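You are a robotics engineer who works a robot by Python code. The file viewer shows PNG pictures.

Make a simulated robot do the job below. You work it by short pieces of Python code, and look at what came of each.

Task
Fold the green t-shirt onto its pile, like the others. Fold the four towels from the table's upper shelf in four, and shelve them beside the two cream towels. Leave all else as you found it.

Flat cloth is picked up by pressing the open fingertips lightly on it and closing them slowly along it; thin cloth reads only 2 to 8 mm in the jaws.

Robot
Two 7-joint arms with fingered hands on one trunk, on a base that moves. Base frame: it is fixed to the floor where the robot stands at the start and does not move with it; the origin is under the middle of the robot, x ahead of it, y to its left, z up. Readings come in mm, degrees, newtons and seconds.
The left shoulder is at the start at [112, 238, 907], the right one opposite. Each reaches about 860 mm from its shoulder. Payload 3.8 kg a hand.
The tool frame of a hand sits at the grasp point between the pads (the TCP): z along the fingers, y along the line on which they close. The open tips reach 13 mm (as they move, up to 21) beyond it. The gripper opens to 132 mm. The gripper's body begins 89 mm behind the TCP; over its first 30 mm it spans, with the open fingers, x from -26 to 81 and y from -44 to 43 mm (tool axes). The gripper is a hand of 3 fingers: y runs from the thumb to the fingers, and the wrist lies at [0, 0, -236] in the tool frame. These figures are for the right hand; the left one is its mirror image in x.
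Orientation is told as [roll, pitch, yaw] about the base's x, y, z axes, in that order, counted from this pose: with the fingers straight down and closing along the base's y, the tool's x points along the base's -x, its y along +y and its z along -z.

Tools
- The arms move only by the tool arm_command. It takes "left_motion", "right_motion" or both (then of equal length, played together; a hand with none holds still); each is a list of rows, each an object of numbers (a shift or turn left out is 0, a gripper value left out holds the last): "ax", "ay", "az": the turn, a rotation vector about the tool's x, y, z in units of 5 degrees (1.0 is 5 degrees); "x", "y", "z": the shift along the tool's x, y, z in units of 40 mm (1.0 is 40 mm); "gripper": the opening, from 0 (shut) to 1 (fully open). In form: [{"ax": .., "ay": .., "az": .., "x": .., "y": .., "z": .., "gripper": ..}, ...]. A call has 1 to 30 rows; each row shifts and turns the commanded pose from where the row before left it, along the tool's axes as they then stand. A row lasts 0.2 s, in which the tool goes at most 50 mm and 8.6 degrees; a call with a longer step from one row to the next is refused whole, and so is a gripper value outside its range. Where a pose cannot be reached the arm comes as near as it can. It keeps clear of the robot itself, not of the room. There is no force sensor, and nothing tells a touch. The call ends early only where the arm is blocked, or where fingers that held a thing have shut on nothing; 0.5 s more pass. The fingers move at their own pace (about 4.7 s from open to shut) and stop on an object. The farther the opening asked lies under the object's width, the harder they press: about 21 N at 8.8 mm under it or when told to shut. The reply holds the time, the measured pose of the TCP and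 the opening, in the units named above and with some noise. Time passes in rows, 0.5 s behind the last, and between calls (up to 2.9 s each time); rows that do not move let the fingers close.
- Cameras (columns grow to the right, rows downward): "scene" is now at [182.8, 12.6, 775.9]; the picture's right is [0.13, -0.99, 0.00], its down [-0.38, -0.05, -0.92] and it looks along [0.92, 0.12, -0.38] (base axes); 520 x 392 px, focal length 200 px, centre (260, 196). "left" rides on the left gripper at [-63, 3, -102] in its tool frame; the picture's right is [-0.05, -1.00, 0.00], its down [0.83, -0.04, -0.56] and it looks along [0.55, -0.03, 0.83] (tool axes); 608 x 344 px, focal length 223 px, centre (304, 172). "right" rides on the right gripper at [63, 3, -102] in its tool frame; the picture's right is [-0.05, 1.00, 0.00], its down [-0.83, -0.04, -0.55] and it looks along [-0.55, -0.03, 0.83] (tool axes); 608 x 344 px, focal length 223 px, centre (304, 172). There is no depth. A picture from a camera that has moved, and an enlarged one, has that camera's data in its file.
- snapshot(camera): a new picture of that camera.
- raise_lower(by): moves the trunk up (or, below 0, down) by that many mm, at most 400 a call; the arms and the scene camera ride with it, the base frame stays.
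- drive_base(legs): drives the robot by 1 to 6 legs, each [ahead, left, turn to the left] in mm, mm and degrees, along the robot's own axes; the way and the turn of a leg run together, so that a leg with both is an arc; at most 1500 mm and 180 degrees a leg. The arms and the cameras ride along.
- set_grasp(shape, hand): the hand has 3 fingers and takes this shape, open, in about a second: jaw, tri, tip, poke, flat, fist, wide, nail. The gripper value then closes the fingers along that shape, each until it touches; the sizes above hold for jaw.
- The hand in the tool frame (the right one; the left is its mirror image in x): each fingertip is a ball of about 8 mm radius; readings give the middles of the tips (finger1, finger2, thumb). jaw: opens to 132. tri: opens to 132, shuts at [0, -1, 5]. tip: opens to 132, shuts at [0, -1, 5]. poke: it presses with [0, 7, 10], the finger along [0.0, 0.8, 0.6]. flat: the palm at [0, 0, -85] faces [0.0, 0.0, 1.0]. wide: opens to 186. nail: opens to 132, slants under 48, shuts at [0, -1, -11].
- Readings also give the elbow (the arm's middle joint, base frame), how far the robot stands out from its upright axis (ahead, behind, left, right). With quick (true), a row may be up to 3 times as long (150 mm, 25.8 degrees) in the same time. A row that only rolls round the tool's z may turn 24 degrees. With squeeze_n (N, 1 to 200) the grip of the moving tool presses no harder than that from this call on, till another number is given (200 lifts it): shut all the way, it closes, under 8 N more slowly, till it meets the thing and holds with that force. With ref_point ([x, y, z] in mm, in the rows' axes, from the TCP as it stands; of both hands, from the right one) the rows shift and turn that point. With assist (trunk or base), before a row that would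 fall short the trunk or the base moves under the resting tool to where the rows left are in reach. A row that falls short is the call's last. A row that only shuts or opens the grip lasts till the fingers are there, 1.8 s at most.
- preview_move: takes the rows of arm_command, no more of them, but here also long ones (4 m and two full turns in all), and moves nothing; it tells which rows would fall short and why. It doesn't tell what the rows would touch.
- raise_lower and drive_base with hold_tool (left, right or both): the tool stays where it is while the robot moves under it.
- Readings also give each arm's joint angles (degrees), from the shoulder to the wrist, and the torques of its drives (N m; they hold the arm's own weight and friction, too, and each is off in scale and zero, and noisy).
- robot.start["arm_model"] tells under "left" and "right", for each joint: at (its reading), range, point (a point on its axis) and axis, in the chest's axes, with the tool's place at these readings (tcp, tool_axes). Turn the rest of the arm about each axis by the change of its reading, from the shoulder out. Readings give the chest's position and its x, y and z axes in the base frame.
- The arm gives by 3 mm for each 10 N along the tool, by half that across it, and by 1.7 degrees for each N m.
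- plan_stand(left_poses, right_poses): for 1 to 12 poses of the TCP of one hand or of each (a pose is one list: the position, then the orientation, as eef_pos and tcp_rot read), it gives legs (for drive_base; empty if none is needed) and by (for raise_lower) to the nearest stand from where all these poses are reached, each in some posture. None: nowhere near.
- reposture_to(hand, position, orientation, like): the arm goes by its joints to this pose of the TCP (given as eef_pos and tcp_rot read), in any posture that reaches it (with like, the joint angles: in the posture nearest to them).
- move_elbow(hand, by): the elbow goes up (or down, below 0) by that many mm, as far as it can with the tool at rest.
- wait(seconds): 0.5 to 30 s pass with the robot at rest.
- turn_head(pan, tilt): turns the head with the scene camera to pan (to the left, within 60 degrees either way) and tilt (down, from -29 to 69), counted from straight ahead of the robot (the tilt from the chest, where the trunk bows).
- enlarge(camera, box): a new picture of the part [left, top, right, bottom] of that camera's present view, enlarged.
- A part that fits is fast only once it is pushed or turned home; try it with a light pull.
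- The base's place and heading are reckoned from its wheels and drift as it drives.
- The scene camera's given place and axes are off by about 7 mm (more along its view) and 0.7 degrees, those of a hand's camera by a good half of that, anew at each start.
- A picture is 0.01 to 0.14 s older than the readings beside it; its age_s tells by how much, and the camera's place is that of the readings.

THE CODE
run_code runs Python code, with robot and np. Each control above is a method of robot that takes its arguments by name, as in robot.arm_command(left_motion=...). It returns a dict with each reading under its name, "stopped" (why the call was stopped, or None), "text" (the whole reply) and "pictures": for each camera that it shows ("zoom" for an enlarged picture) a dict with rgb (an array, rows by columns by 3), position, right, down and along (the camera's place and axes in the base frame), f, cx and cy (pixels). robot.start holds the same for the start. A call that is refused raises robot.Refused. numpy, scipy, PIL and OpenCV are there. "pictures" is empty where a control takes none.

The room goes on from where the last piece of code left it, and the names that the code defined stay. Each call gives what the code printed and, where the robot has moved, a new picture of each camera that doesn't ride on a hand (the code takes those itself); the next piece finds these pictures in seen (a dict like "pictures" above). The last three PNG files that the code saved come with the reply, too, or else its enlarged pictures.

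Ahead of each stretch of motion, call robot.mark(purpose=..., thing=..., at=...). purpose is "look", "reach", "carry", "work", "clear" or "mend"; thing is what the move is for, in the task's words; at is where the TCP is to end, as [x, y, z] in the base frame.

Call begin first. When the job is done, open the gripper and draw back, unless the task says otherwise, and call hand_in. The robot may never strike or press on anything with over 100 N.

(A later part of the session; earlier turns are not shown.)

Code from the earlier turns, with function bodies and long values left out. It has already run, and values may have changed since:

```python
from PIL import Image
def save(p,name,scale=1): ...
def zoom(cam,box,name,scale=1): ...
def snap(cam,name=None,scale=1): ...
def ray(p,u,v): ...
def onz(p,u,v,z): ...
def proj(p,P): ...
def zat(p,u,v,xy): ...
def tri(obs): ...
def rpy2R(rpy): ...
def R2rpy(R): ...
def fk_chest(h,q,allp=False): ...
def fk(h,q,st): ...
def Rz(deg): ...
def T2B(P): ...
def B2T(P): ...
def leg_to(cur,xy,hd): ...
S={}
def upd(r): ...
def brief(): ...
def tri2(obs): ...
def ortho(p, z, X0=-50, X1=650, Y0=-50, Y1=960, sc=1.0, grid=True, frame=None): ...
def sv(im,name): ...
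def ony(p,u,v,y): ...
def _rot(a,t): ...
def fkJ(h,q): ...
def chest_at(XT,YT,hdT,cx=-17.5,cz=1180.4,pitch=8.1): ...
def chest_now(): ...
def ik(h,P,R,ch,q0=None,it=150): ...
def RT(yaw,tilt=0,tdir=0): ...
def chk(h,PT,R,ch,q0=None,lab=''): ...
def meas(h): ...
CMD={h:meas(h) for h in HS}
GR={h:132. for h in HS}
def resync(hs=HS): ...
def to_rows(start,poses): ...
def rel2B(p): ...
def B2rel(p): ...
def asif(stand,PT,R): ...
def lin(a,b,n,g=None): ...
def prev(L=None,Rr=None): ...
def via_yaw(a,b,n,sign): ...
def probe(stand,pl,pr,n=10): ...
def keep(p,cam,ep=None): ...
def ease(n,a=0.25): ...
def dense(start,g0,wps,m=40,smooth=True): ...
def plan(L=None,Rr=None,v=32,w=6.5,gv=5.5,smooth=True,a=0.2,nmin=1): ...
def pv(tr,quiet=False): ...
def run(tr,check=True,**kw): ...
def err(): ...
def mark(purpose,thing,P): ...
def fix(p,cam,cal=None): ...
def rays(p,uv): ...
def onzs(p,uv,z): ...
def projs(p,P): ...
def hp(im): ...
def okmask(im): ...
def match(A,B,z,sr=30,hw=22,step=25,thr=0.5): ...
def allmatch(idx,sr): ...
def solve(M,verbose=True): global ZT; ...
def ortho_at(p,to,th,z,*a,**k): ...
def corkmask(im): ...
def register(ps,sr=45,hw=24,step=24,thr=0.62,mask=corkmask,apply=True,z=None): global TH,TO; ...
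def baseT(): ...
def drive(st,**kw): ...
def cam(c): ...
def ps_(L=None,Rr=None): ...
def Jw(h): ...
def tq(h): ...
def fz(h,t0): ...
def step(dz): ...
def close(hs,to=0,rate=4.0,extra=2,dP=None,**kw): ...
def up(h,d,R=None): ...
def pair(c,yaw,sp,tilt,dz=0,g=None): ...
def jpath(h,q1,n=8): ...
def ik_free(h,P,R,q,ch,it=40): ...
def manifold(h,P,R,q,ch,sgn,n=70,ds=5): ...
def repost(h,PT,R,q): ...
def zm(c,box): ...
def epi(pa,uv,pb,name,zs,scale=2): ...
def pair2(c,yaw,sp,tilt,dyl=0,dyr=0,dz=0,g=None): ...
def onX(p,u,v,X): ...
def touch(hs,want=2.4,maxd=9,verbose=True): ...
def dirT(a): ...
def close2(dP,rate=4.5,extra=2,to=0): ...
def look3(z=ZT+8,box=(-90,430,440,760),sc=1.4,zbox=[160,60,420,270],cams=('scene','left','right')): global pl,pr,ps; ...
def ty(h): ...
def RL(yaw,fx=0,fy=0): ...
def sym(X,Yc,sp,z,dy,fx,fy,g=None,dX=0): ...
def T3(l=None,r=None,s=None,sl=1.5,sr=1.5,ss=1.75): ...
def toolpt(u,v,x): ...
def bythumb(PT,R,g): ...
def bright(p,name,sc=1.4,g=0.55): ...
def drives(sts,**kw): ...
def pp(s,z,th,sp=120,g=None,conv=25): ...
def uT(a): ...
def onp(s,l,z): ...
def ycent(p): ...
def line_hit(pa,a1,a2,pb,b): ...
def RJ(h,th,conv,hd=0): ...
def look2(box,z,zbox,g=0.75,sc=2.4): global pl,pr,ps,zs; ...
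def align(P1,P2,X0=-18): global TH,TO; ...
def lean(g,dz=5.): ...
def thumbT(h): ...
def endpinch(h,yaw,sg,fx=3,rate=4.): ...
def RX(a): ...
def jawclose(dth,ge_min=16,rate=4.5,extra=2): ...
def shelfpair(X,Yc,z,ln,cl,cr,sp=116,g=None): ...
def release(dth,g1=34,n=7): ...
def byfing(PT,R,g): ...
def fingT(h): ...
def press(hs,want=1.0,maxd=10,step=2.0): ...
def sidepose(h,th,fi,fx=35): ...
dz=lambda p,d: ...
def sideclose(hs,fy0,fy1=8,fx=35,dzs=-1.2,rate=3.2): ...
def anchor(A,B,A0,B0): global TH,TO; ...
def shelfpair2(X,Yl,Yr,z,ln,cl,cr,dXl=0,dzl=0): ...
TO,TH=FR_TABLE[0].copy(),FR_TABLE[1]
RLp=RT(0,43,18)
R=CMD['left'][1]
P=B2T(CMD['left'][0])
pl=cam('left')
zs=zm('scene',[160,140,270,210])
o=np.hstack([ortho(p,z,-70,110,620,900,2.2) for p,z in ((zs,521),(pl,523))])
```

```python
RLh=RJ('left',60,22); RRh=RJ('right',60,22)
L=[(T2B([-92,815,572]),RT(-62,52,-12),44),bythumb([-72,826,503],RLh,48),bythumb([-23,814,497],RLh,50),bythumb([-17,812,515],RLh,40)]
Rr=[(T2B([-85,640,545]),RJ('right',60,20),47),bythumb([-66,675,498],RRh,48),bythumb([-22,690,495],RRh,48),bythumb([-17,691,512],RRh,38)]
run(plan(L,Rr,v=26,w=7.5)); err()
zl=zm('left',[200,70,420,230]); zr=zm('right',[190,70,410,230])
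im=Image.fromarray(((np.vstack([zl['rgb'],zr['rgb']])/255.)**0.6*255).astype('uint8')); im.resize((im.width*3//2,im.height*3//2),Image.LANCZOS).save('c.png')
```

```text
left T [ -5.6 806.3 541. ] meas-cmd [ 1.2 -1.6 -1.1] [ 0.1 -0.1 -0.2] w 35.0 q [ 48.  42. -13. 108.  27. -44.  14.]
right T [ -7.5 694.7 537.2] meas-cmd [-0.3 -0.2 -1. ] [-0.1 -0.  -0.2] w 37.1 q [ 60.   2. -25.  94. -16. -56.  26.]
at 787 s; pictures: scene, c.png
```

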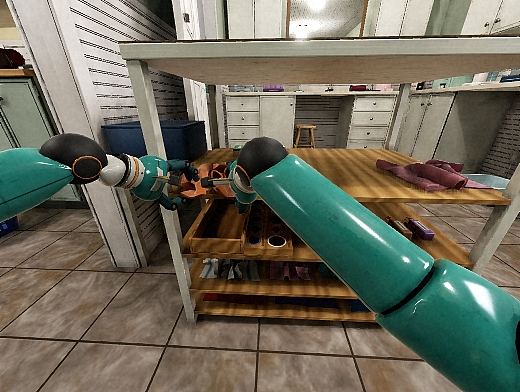

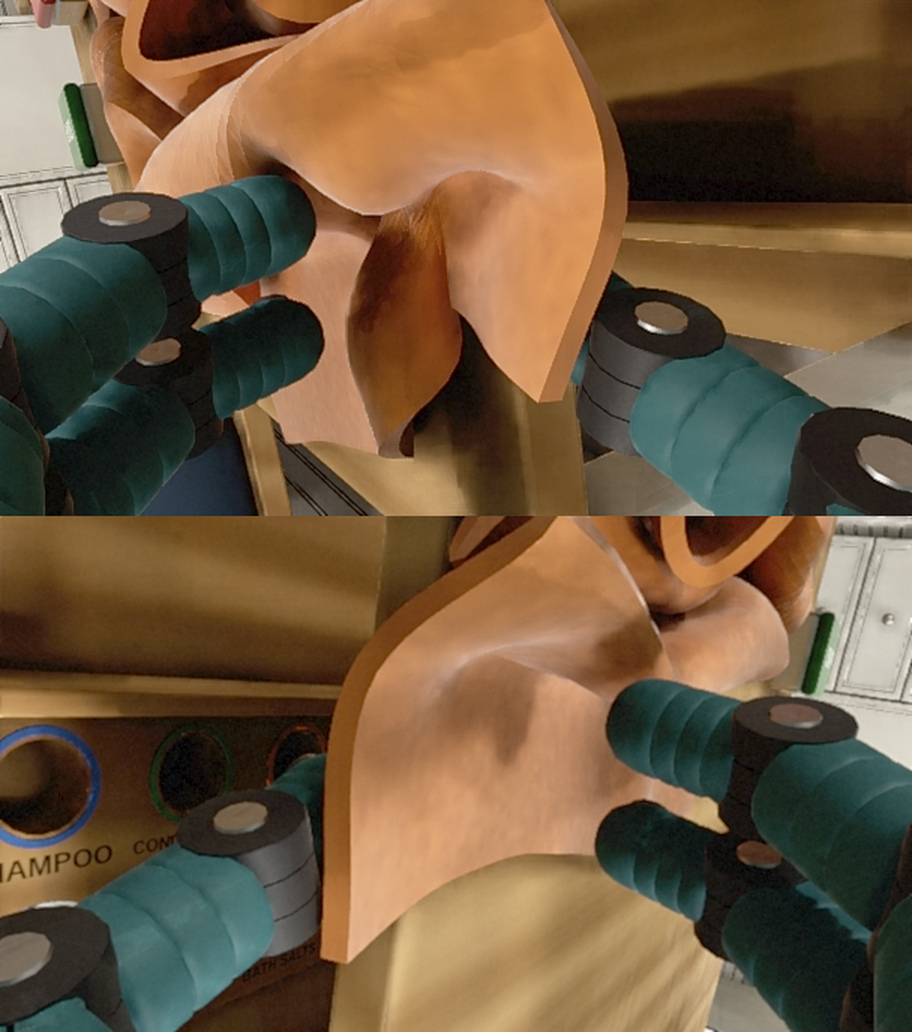

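```python
R2=RJ('left',76,20)
run(plan(L=[bythumb([-19,813,520],R2,38)],v=10,w=5))
jawclose({'left':[-0.5,0,-1],'right':[1,0,3]},ge_min=2)
err(); print(S['left_fingertips'],S['right_fingertips'])
zl=zm('left',[200,70,420,230]); zr=zm('right',[190,70,410,230])
im=Image.fromarray(((np.vstack([zl['rgb'],zr['rgb']])/255.)**0.6*255).astype('uint8')); im.resize((im.width*3//2,im.height*3//2),Image.LANCZOS).save('c.png')
```

```text
left T [-20.  812.2 529.4] meas-cmd [ 0.9 -1.3 -0.3] [-0.   0.1 -0.2] w 0.0 q [ 38.  34. -10. 105.  18. -20.  12.]
right T [-14.6 691.3 527.3] meas-cmd [-0.  -0.3  1.6] [-0.  -0.4 -0.2] w 0.0 q [ 58.   3. -25.  95. -17. -54.  26.]
[[-11.6, 6.5, 6.1], [11.9, 6.6, 5.6], [0.4, -10.0, 5.0]] [[12.7, 8.1, 6.3], [-12.7, 9.2, 6.4], [-0.2, -8.1, 5.0]]
at 791 s; pictures: scene, c.png
```

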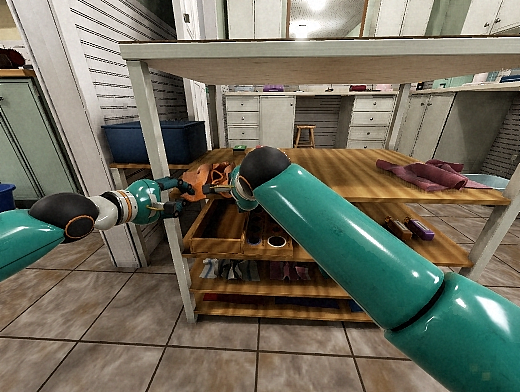

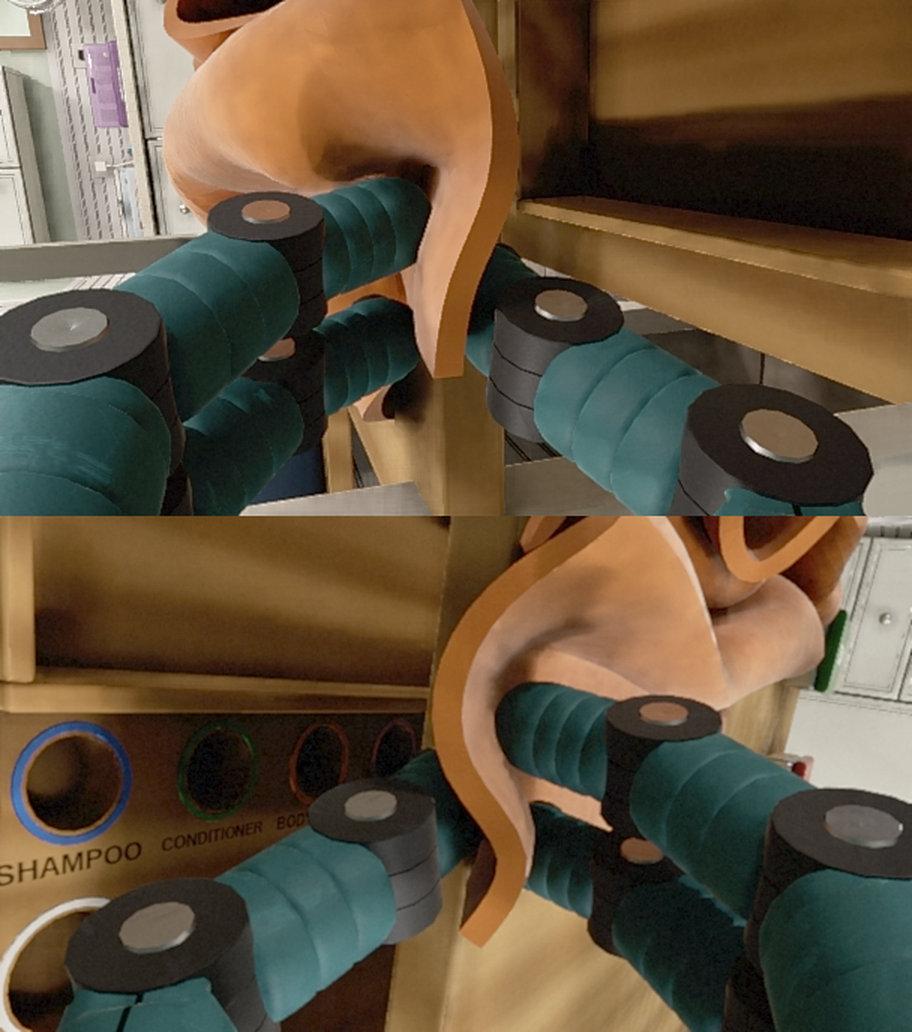

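```python
L=[(T2B([-26,810,555]),RJ('left',70,18),None),(T2B([-48,802,615]),RJ('left',60,14),None)]
Rr=[(T2B([-22,684,555]),RJ('right',58,20),None),(T2B([-48,610,615]),RJ('right',55,14),None)]
mark('carry','orange towel',T2B([-75,435,730]))
run(plan(L,Rr,v=20)); err()
zl=zm('left',[200,70,420,230]); zr=zm('right',[190,70,410,230])
im=Image.fromarray(((np.vstack([zl['rgb'],zr['rgb']])/255.)**0.6*255).astype('uint8')); im.resize((im.width*3//2,im.height*3//2),Image.LANCZOS).save('c.png')
```

```text
left T [-47.1 801.2 613.5] meas-cmd [ 0.9 -0.8 -1.5] [ 0.3  0.1 -0.3] w 0.0 q [ 46.  35.  -6. 127.  16. -66.  21.]
right T [-48.2 610.4 614.3] meas-cmd [-0.2  0.4 -0.7] [-0.2  0.1 -0. ] w 0.0 q [ 58.   4. -20. 118. -15. -82.  20.]
at 793 s; pictures: scene, c.png
```

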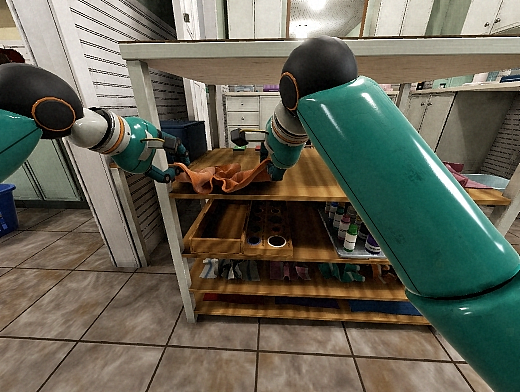

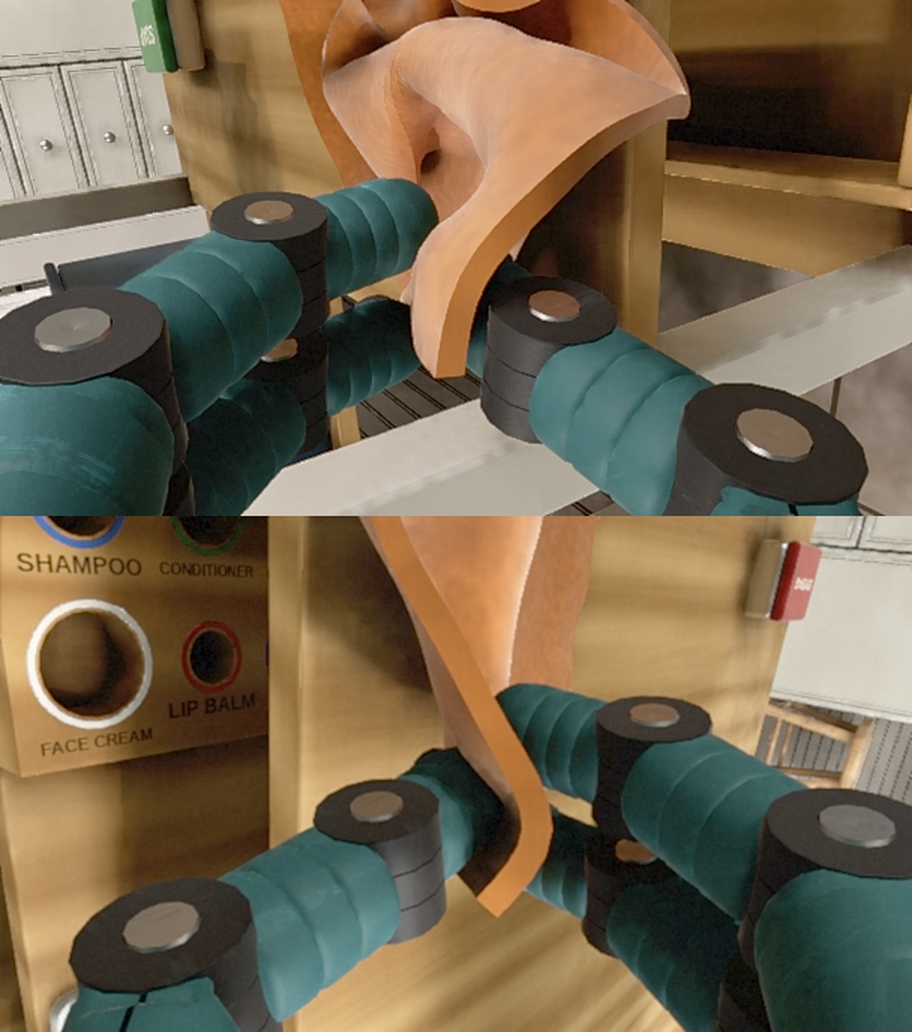

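```python
L=[(T2B([-66,796,680]),RJ('left',54,10),None),(T2B([-75,790,730]),RJ('left',50,10),None)]
Rr=[(T2B([-66,515,680]),RJ('right',52,10),None),(T2B([-75,440,730]),RJ('right',50,10),None)]
run(plan(L,Rr,v=22)); err()
ps=cam('scene'); save(ps,'b.png',1.8)
zl=zm('left',[200,70,420,230]); zr=zm('right',[190,70,410,230])
im=Image.fromarray(((np.vstack([zl['rgb'],zr['rgb']])/255.)**0.6*255).astype('uint8')); im.resize((im.width*3//2,im.height*3//2),Image.LANCZOS).save('c.png')
```

```text
left T [-73.7 788.9 728.9] meas-cmd [ 1.3 -1.1 -1.1] [ 0.2  0.  -0.4] w 0.0 q [  69.   36.   -4.  136.   26. -107.   29.]
right T [-75.4 440.8 730.5] meas-cmd [-0.4  0.8  0.5] [-0.3 -0.1 -0. ] w 0.0 q [  67.   30.   -1.  140.   18. -113.   26.]
at 797 s; pictures: scene, b.png, c.png
```

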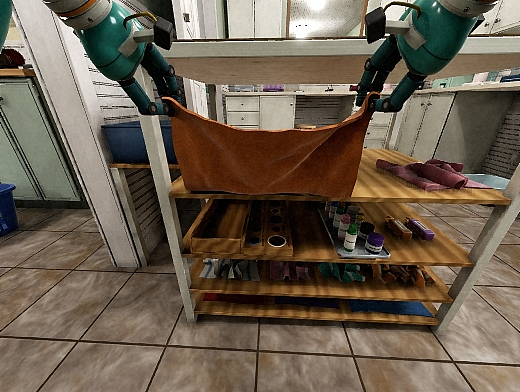

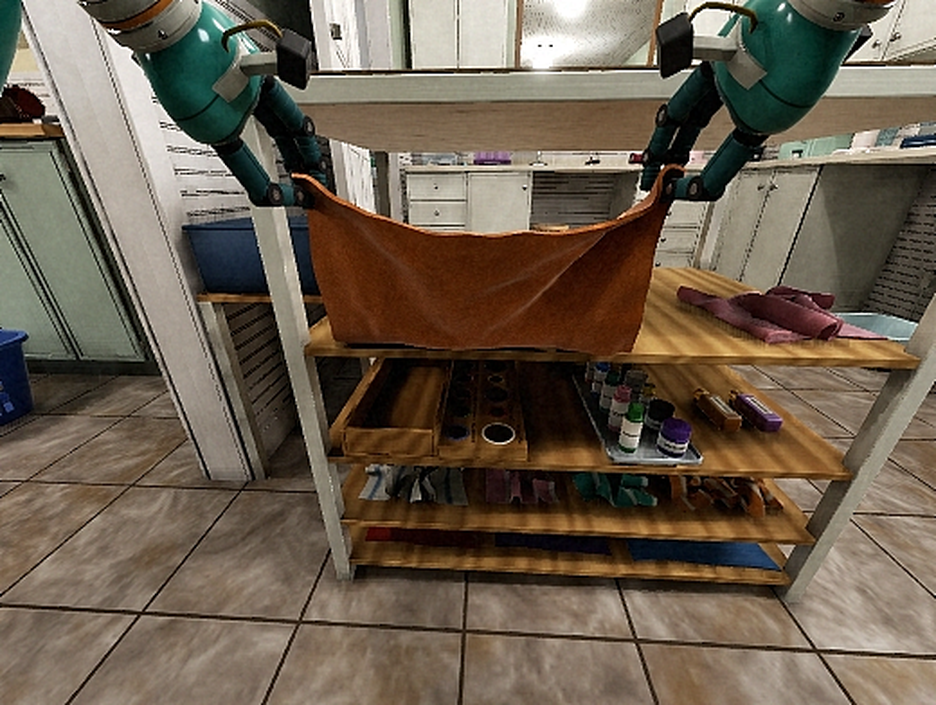

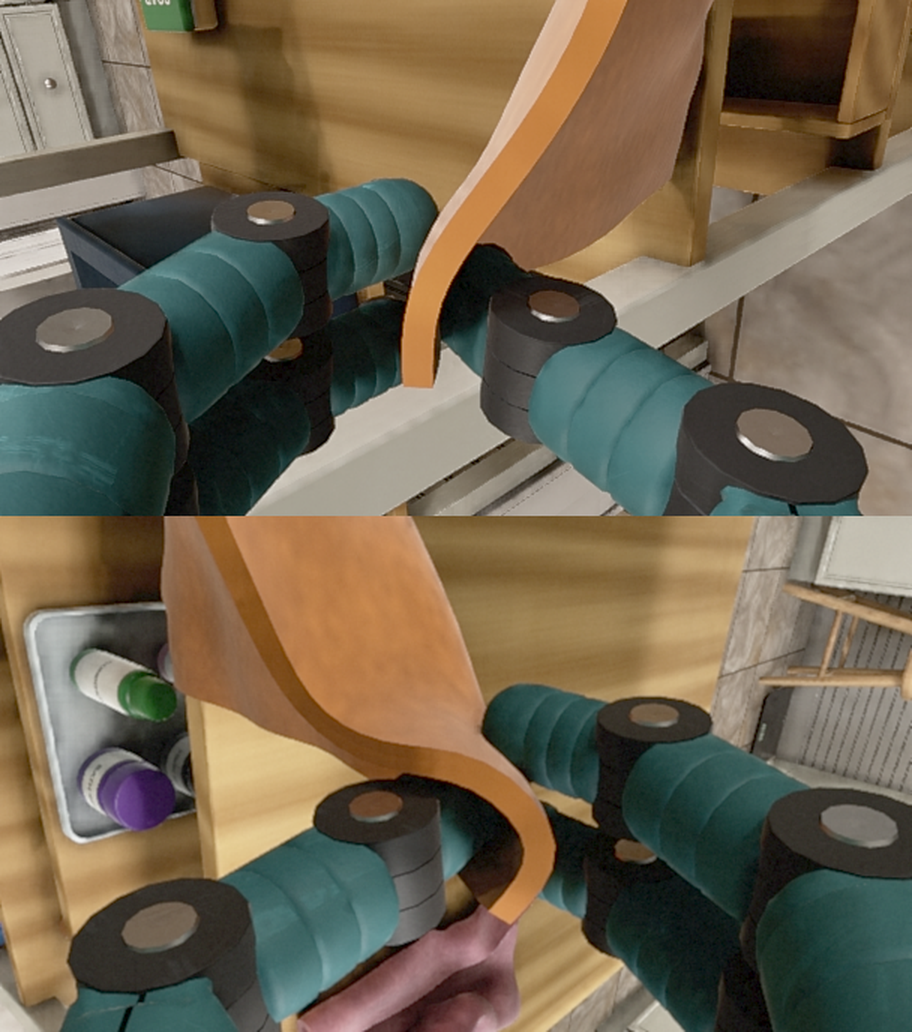

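```python
print(baseT(), TO, TH)
print(GR)
```

```text
[-650.21  603.46    2.46] [826.47  95.07] -11.163629259087225
{'left': 0.0, 'right': 0.0}
at 797 s; pictures: none, as the robot has not moved
```

```python
print({h:np.round(B2T(S[h+'_eef_pos']),1) for h in ('left','right')})
ps=cam('scene'); pl=cam('left'); pr=cam('right')
bright(ps,'a.png',2,0.75)
im=Image.fromarray(((np.vstack([pl['rgb'],pr['rgb']])/255.)**0.75*255).astype('uint8')); im.resize((im.width*3//2,im.height*3//2),Image.LANCZOS).save('c.png')
```

```text
{'left': array([-73.7, 788.9, 728.9]), 'right': array([-75.4, 440.8, 730.5])}
at 797 s; pictures: a.png, c.png
```

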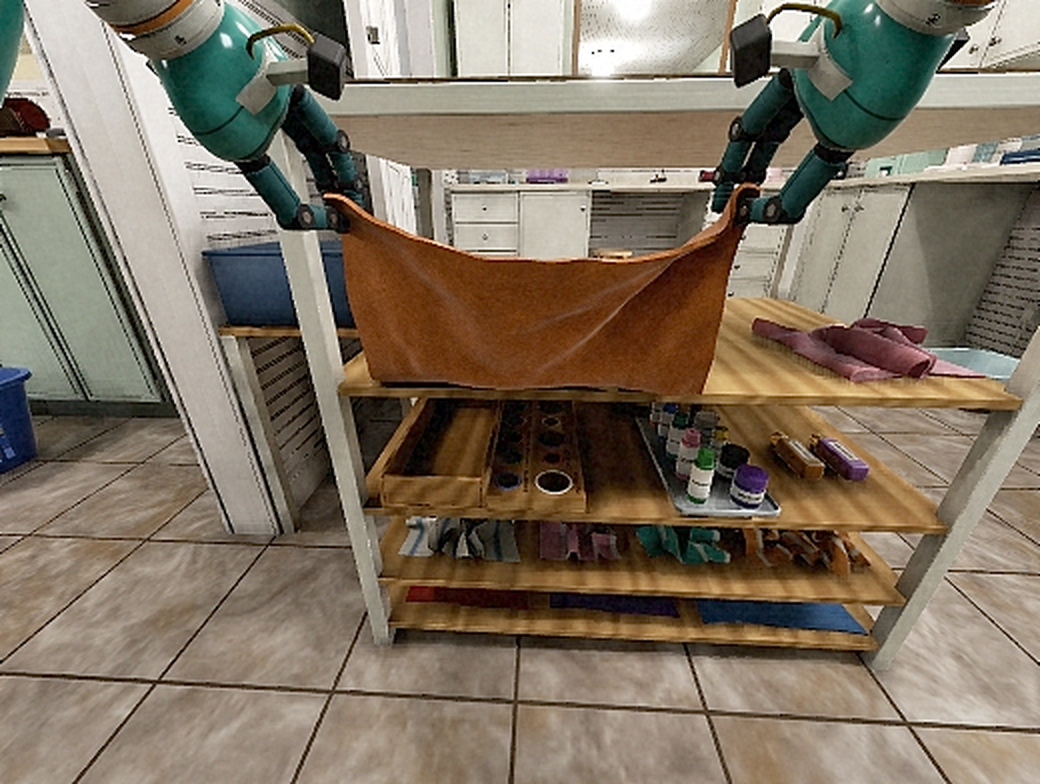

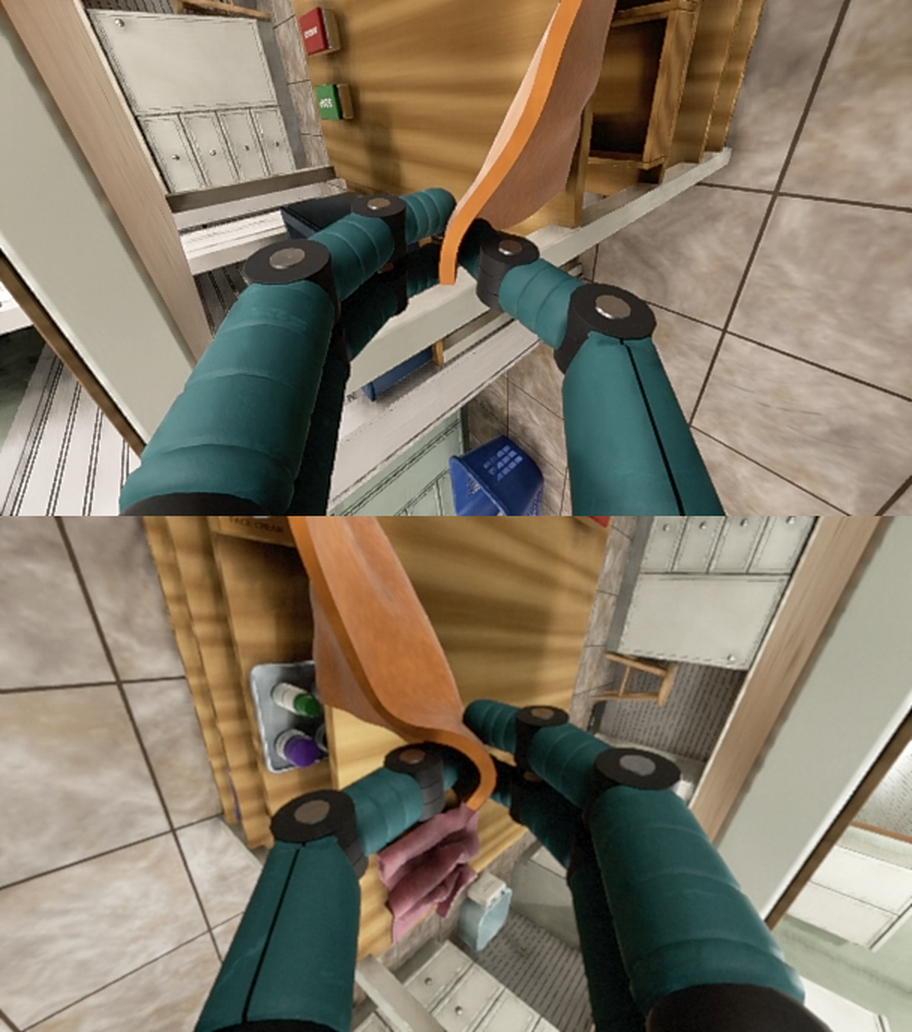

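```python
mark('carry','orange towel',T2B([-75,615,1020]))
r=upd(robot.raise_lower(by=290)); print(r['stopped']); resync(); err()
ps=cam('scene'); pl=cam('left'); pr=cam('right')
bright(ps,'a.png',2,0.75)
im=Image.fromarray(((np.vstack([pl['rgb'],pr['rgb']])/255.)**0.75*255).astype('uint8')); im.resize((im.width*3//2,im.height*3//2),Image.LANCZOS).save('c.png')
```

```text
None
left T [ -74.1  788.4 1015.5] meas-cmd [0. 0. 0.] [0. 0. 0.] w 0.0 q [ 48.  30. -12. 116.  26. -92.  25.]
right T [ -75.6  440.8 1016.8] meas-cmd [0. 0. 0.] [0. 0. 0.] w 0.0 q [ 45.  24.  -8. 120.  18. -99.  23.]
at 802 s; pictures: scene, a.png, c.png
```

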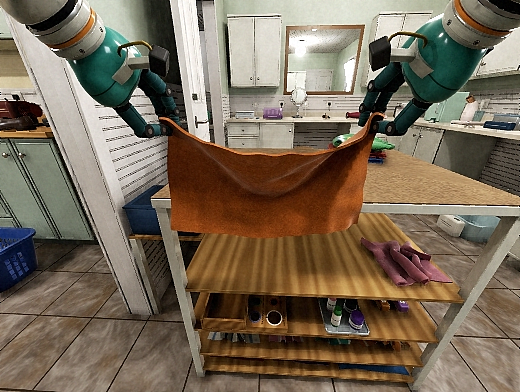

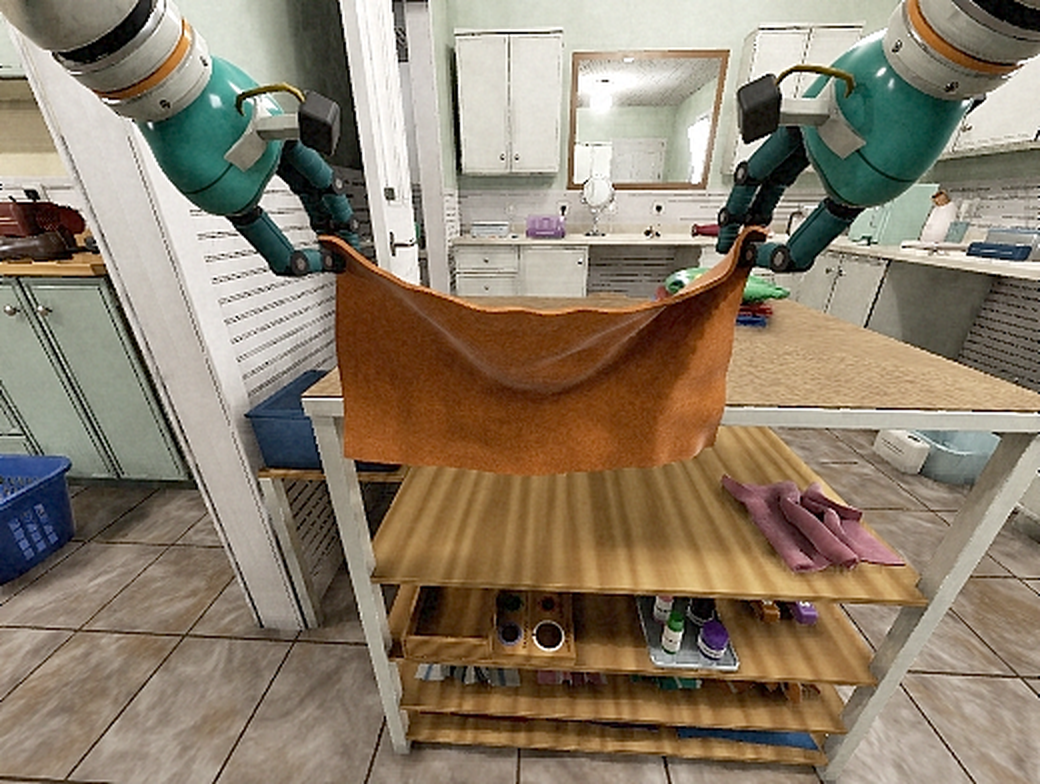

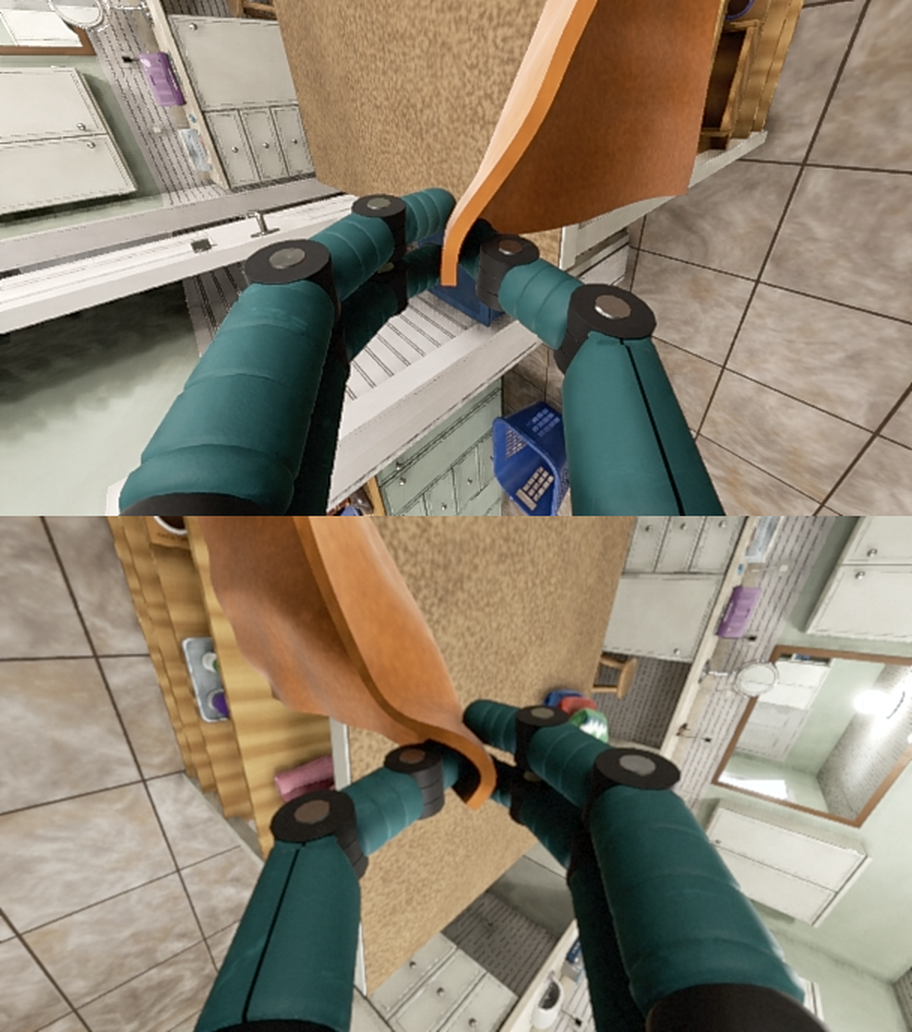

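```python
for nm,(u,v) in {'BL':(346,458),'BR':(714,446),'Bmid':(530,473),'TL':(320,237),'TR':(765,230),'Tmid':(545,312)}.items():
    print(nm,np.round(onX(ps,u/2,v/2,-75)))
print('BL tri',tri2([(ps,173,229),(pl,686/1.5,193/1.5)]))
print('BR tri',tri2([(ps,357,223),(pr,275/1.5,(710-516)/1.5)]))
print('shelf ends',[np.round(B2T(onz(ps,u/2,v/2,518))) for u,v in[(372,579),(925,600)]])
print('table front',[np.round(B2T(onz(ps,u/2,v/2,840))) for u,v in[(303,399),(740,406),(1030,412)]])
```

```text
BL [-75. 823. 793.]
BR [-75. 423. 822.]
Bmid [-75. 616. 780.]
TL [ -75.  804. 1026.]
TR [ -75.  424. 1033.]
Tmid [-75. 605. 962.]
BL tri (array([-77.44, 822.11, 795.02]), [array([-0.2,  0. ]), array([-0.1, -0.3])])
BR tri (array([-62.58, 413.74, 813.68]), [array([1.1, 0.1]), array([ 0.4, -1.8])])
shelf ends [array([ -5., 863., 518.]), array([ -3.,  23., 518.])]
table front [array([-22., 891., 840.]), array([-15., 373., 840.]), array([-14.,  49., 840.])]
at 802 s; pictures: none, as the robot has not moved
```

```python
b=baseT()
def rel(P,st):  # pose wanted at stand st -> T coords now
    d=Rz(-st[2])[:2,:2]@(np.array(P[:2])-np.array(st[:2])); q=b[:2]+Rz(b[2])[:2,:2]@d; return [q[0],q[1],P[2]]
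st=(-575,250,0)
L=[(T2B(rel([-65,356,925],st)),RJ('left',48,12,b[2]),None)]; Rr=[(T2B(rel([-65,-15,925],st)),RJ('right',48,12,b[2]),None)]
mark('carry','orange towel',T2B([-65,170,925]))
run(plan(L,Rr,v=22)); err()
drive(st); err()
look2((-120,200,-80,440),840,[150,130,450,330])
```

```text
left T [-145.   731.3  928.2] meas-cmd [ 0.1 -0.   3.2] [-0.3  0.   0. ] w 0.0 q [ 36.  24. -24. 126.  11. -92.  33.]
right T [-128.5  360.1  927.3] meas-cmd [ 0.7 -0.6  2.3] [-0.1 -0.4 -0.2] w 0.0 q [ 22.  30.   1. 126.  28. -85.  12.]
base [-574.08  252.25   -0.34] None head pan, tilt: [0.1, 24.9]
left T [-66.  361.2 930. ] meas-cmd [0. 0. 0.] [0. 0. 0.] w 0.0 q [ 36.  24. -24. 126.  12. -92.  33.]
right T [-65.8 -10.5 927.7] meas-cmd [0. 0. 0.] [0. 0. 0.] w 0.0 q [ 22.  30.   1. 126.  28. -85.  12.]
at 809 s; pictures: scene, b.png, c.png
```

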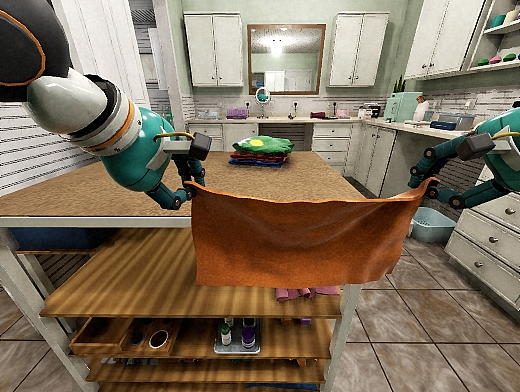

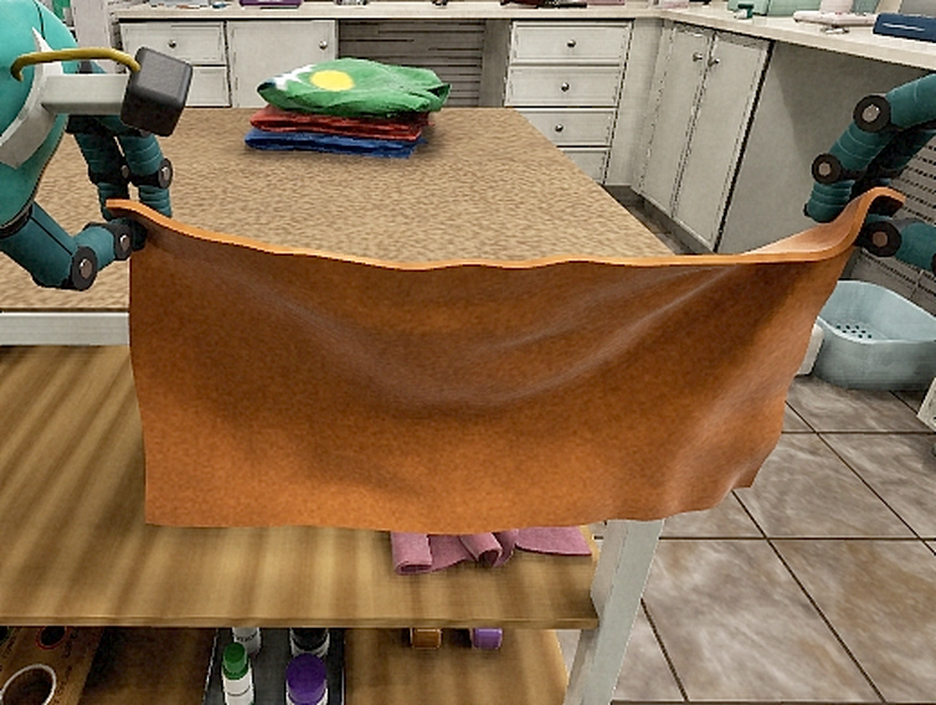

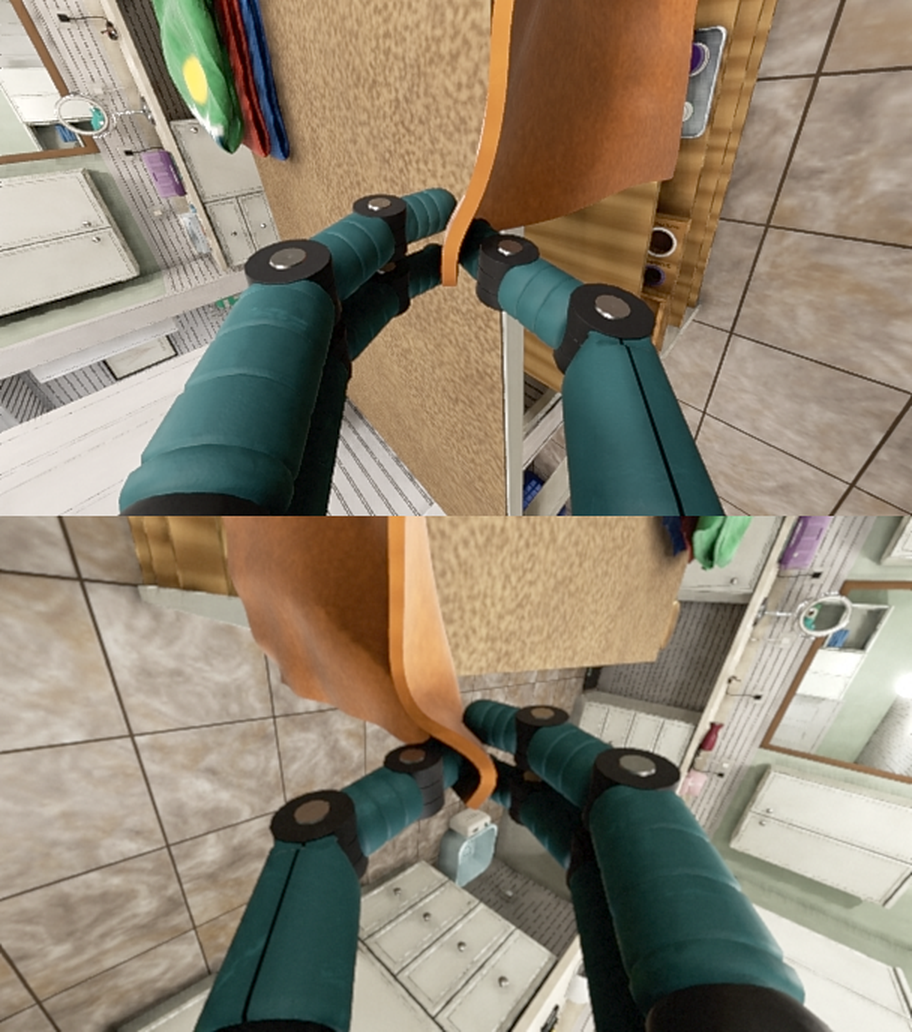

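```python
print('right edge (right cam)',[np.round(B2T(onz(pr,u/1.5,(v-516)/1.5,840))) for u,v in[(460,677),(560,668),(655,660)]])
print('right edge (scene)',[np.round(B2T(onz(zs,u/1.8,v/1.8,840))) for u,v in[(515,108),(600,185),(672,252)]])
print('front edge (scene)',[np.round(B2T(onz(zs,u/1.8,v/1.8,840))) for u,v in[(5,311),(125,310)]])
print('front edge (left cam)',[np.round(B2T(onz(pl,u/1.5,v/1.5,840))) for u,v in[(503,330),(505,500)]])
print('BR tri',tri2([(zs,752/1.8,487/1.8),(pr,297/1.5,(697-516)/1.5)]))
print('BL tri',tri2([(zs,146/1.8,522/1.8),(pl,672/1.5,178/1.5)]))
print('shelf right end',np.round(B2T(onz(zs,595/1.8,620/1.8,518))))
```

```text
right edge (right cam) [array([ 26.,   1., 840.]), array([183.,   1., 840.]), array([575.,   2., 840.])]
right edge (scene) [array([601., -12., 840.]), array([238.,  -9., 840.]), array([ 77.,  -6., 840.])]
front edge (scene) [array([-17., 474., 840.]), array([-15., 397., 840.])]
front edge (left cam) [array([ -8., 483., 840.]), array([ -7., 710., 840.])]
BR tri (array([-35.37, -35.97, 709.75]), [array([-2.2, -1.5]), array([-1.6,  1.5])])
BL tri (array([-62.7 , 386.58, 701.77]), [array([ 0.4, -0. ]), array([0. , 0.4])])
shelf right end [ -5.  29. 518.]
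at 809 s; pictures: none, as the robot has not moved
```

```python
def pr2(X,z,ln,Yl=361,Yr=-11,c=12): return (T2B([X,Yl,z]),RJ('left',ln,c),None),(T2B([X,Yr,z]),RJ('right',ln,c),None)
W=[pr2(-25,903,50),pr2(25,892,50),pr2(150,890,50)]
mark('work','orange towel',T2B([150,175,890]))
run(plan([w[0] for w in W],[w[1] for w in W],v=20)); err()
look2((-80,220,-80,440),843,[150,130,450,330],sc=1.2)
```

```text
left T [149.7 361.3 889. ] meas-cmd [-0.3  0.3 -1. ] [-0.2 -0.1  0.1] w 0.0 q [ 57.  19. -22.  70.  18. -59.  21.]
right T [149.8 -11.2 889.7] meas-cmd [-0.2 -0.2 -0.3] [-0.2 -0.   0.2] w 0.0 q [ 50.  26.  -4.  71.  29. -59.  -2.]
at 812 s; pictures: scene, a.png, b.png, c.png
```

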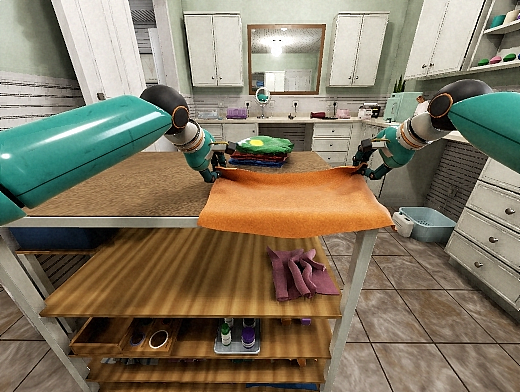

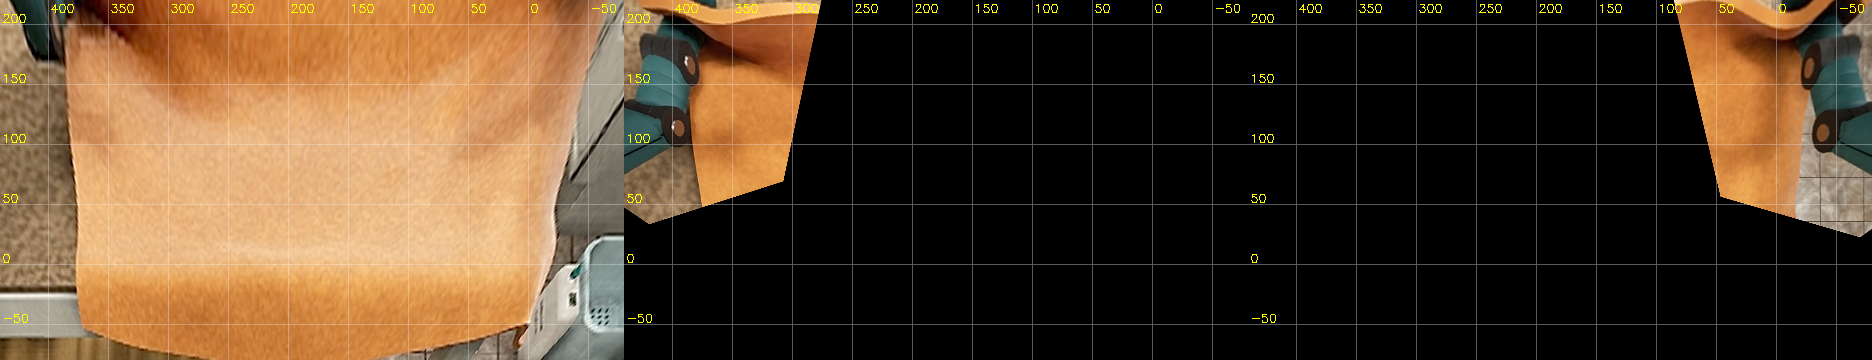

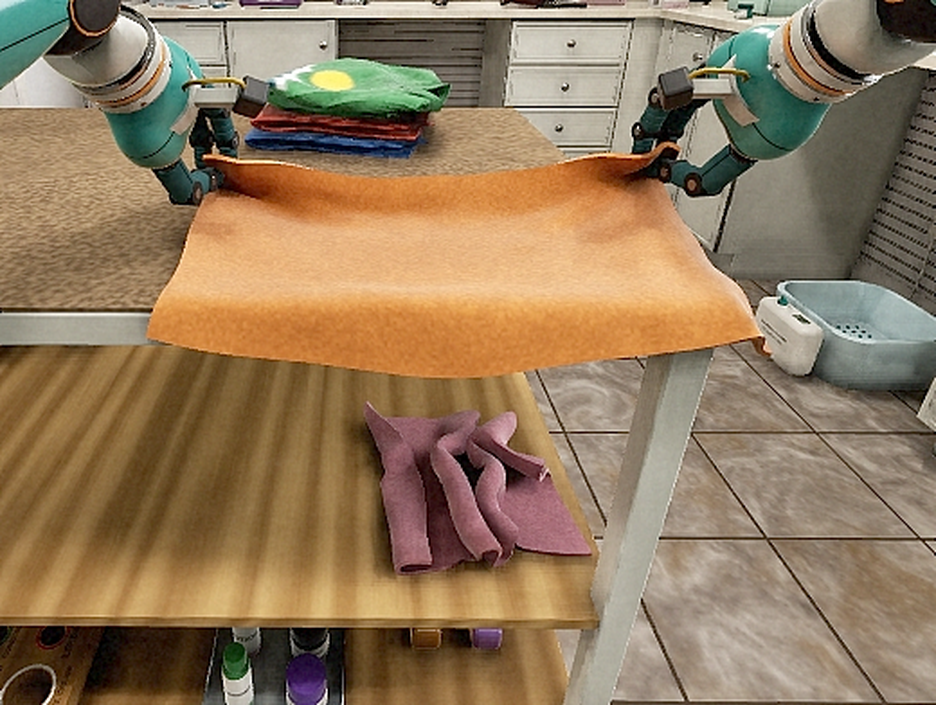

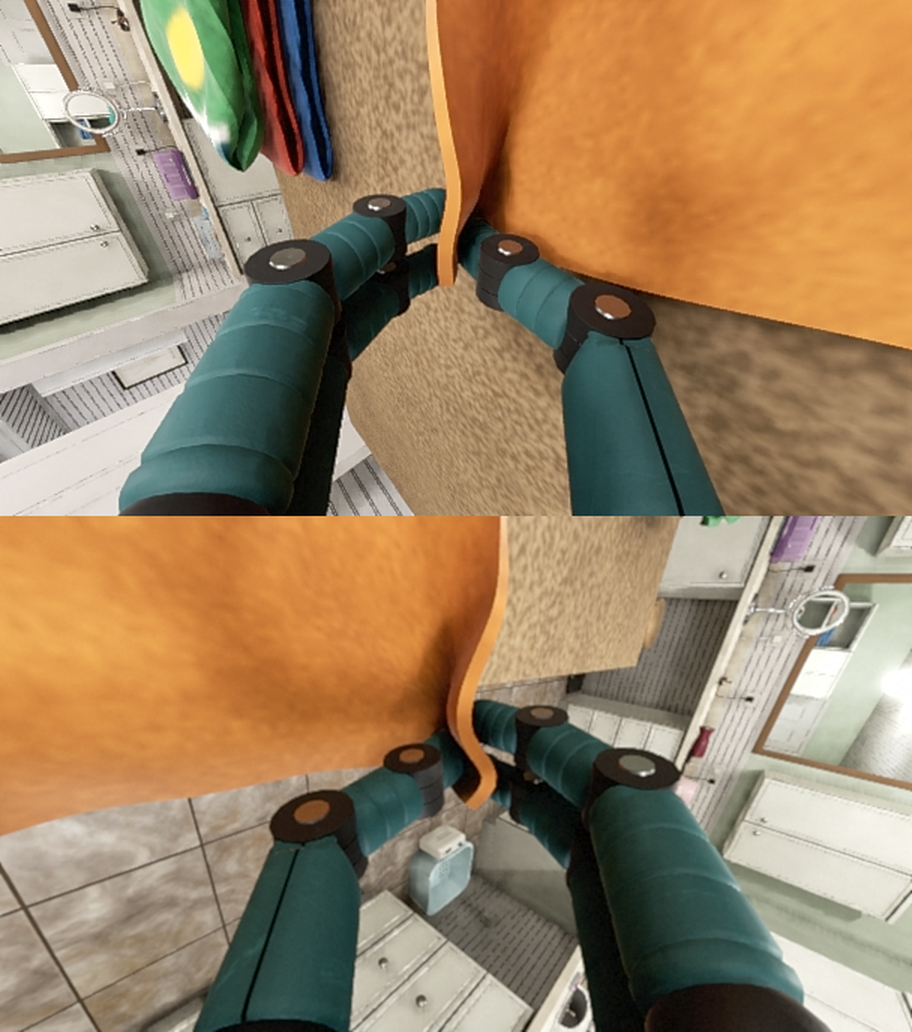

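```python
for nm,(u,v) in {'L':(147,337),'Lq':(270,358),'mid':(460,377),'Rq':(650,355),'R':(772,357)}.items():
    print(nm,[np.round(B2T(onz(zs,u/1.8,v/1.8,z))) for z in (838,830,822,812)])
z1=zm('scene',[180,185,260,245]); z2=zm('scene',[335,180,415,240])
sv(np.hstack([z1['rgb'],z2['rgb']]).astype('uint8'),'a.png')
```

```text
L [array([-44., 374., 838.]), array([-32., 379., 830.]), array([-19., 383., 822.]), array([ -4., 389., 812.])]
Lq [array([-66., 296., 838.]), array([-54., 298., 830.]), array([-43., 299., 822.]), array([-29., 301., 812.])]
mid [array([-84., 188., 838.]), array([-73., 186., 830.]), array([-62., 183., 822.]), array([-48., 180., 812.])]
Rq [array([-62.,  73., 838.]), array([-50.,  66., 830.]), array([-38.,  59., 822.]), array([-24.,  50., 812.])]
R [array([-63.,   2., 838.]), array([-52.,  -8., 830.]), array([-40., -18., 822.]), array([-26., -29., 812.])]
at 812 s; pictures: a.png
```

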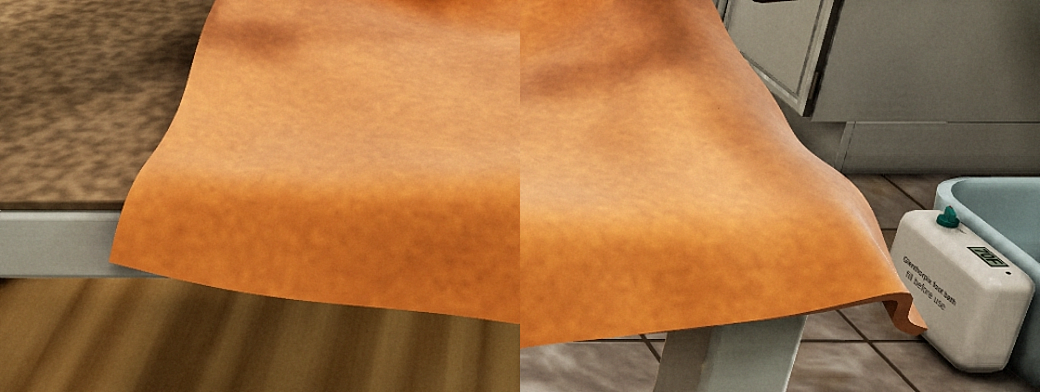

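```python
W=[pr2(157,891,50),pr2(140,915,50),pr2(100,932,48),pr2(25,910,42)]
mark('work','orange towel',T2B([25,175,910]))
run(plan([w[0] for w in W],[w[1] for w in W],v=20)); err()
look2((-80,160,-80,440),838,[150,130,450,330],sc=1.2)
```

```text
left T [ 24.9 361.3 908.4] meas-cmd [-0.1  0.3 -1.6] [-0.1 -0.1  0.1] w 0.0 q [ 47.  23. -23. 102.  19. -85.  29.]
right T [ 24.6 -12.1 909.1] meas-cmd [-0.4 -1.1 -0.9] [ 0.1  0.  -0.2] w 0.0 q [ 38.  30.  -3. 103.  30. -83.   9.]
at 815 s; pictures: scene, a.png, b.png, c.png
```

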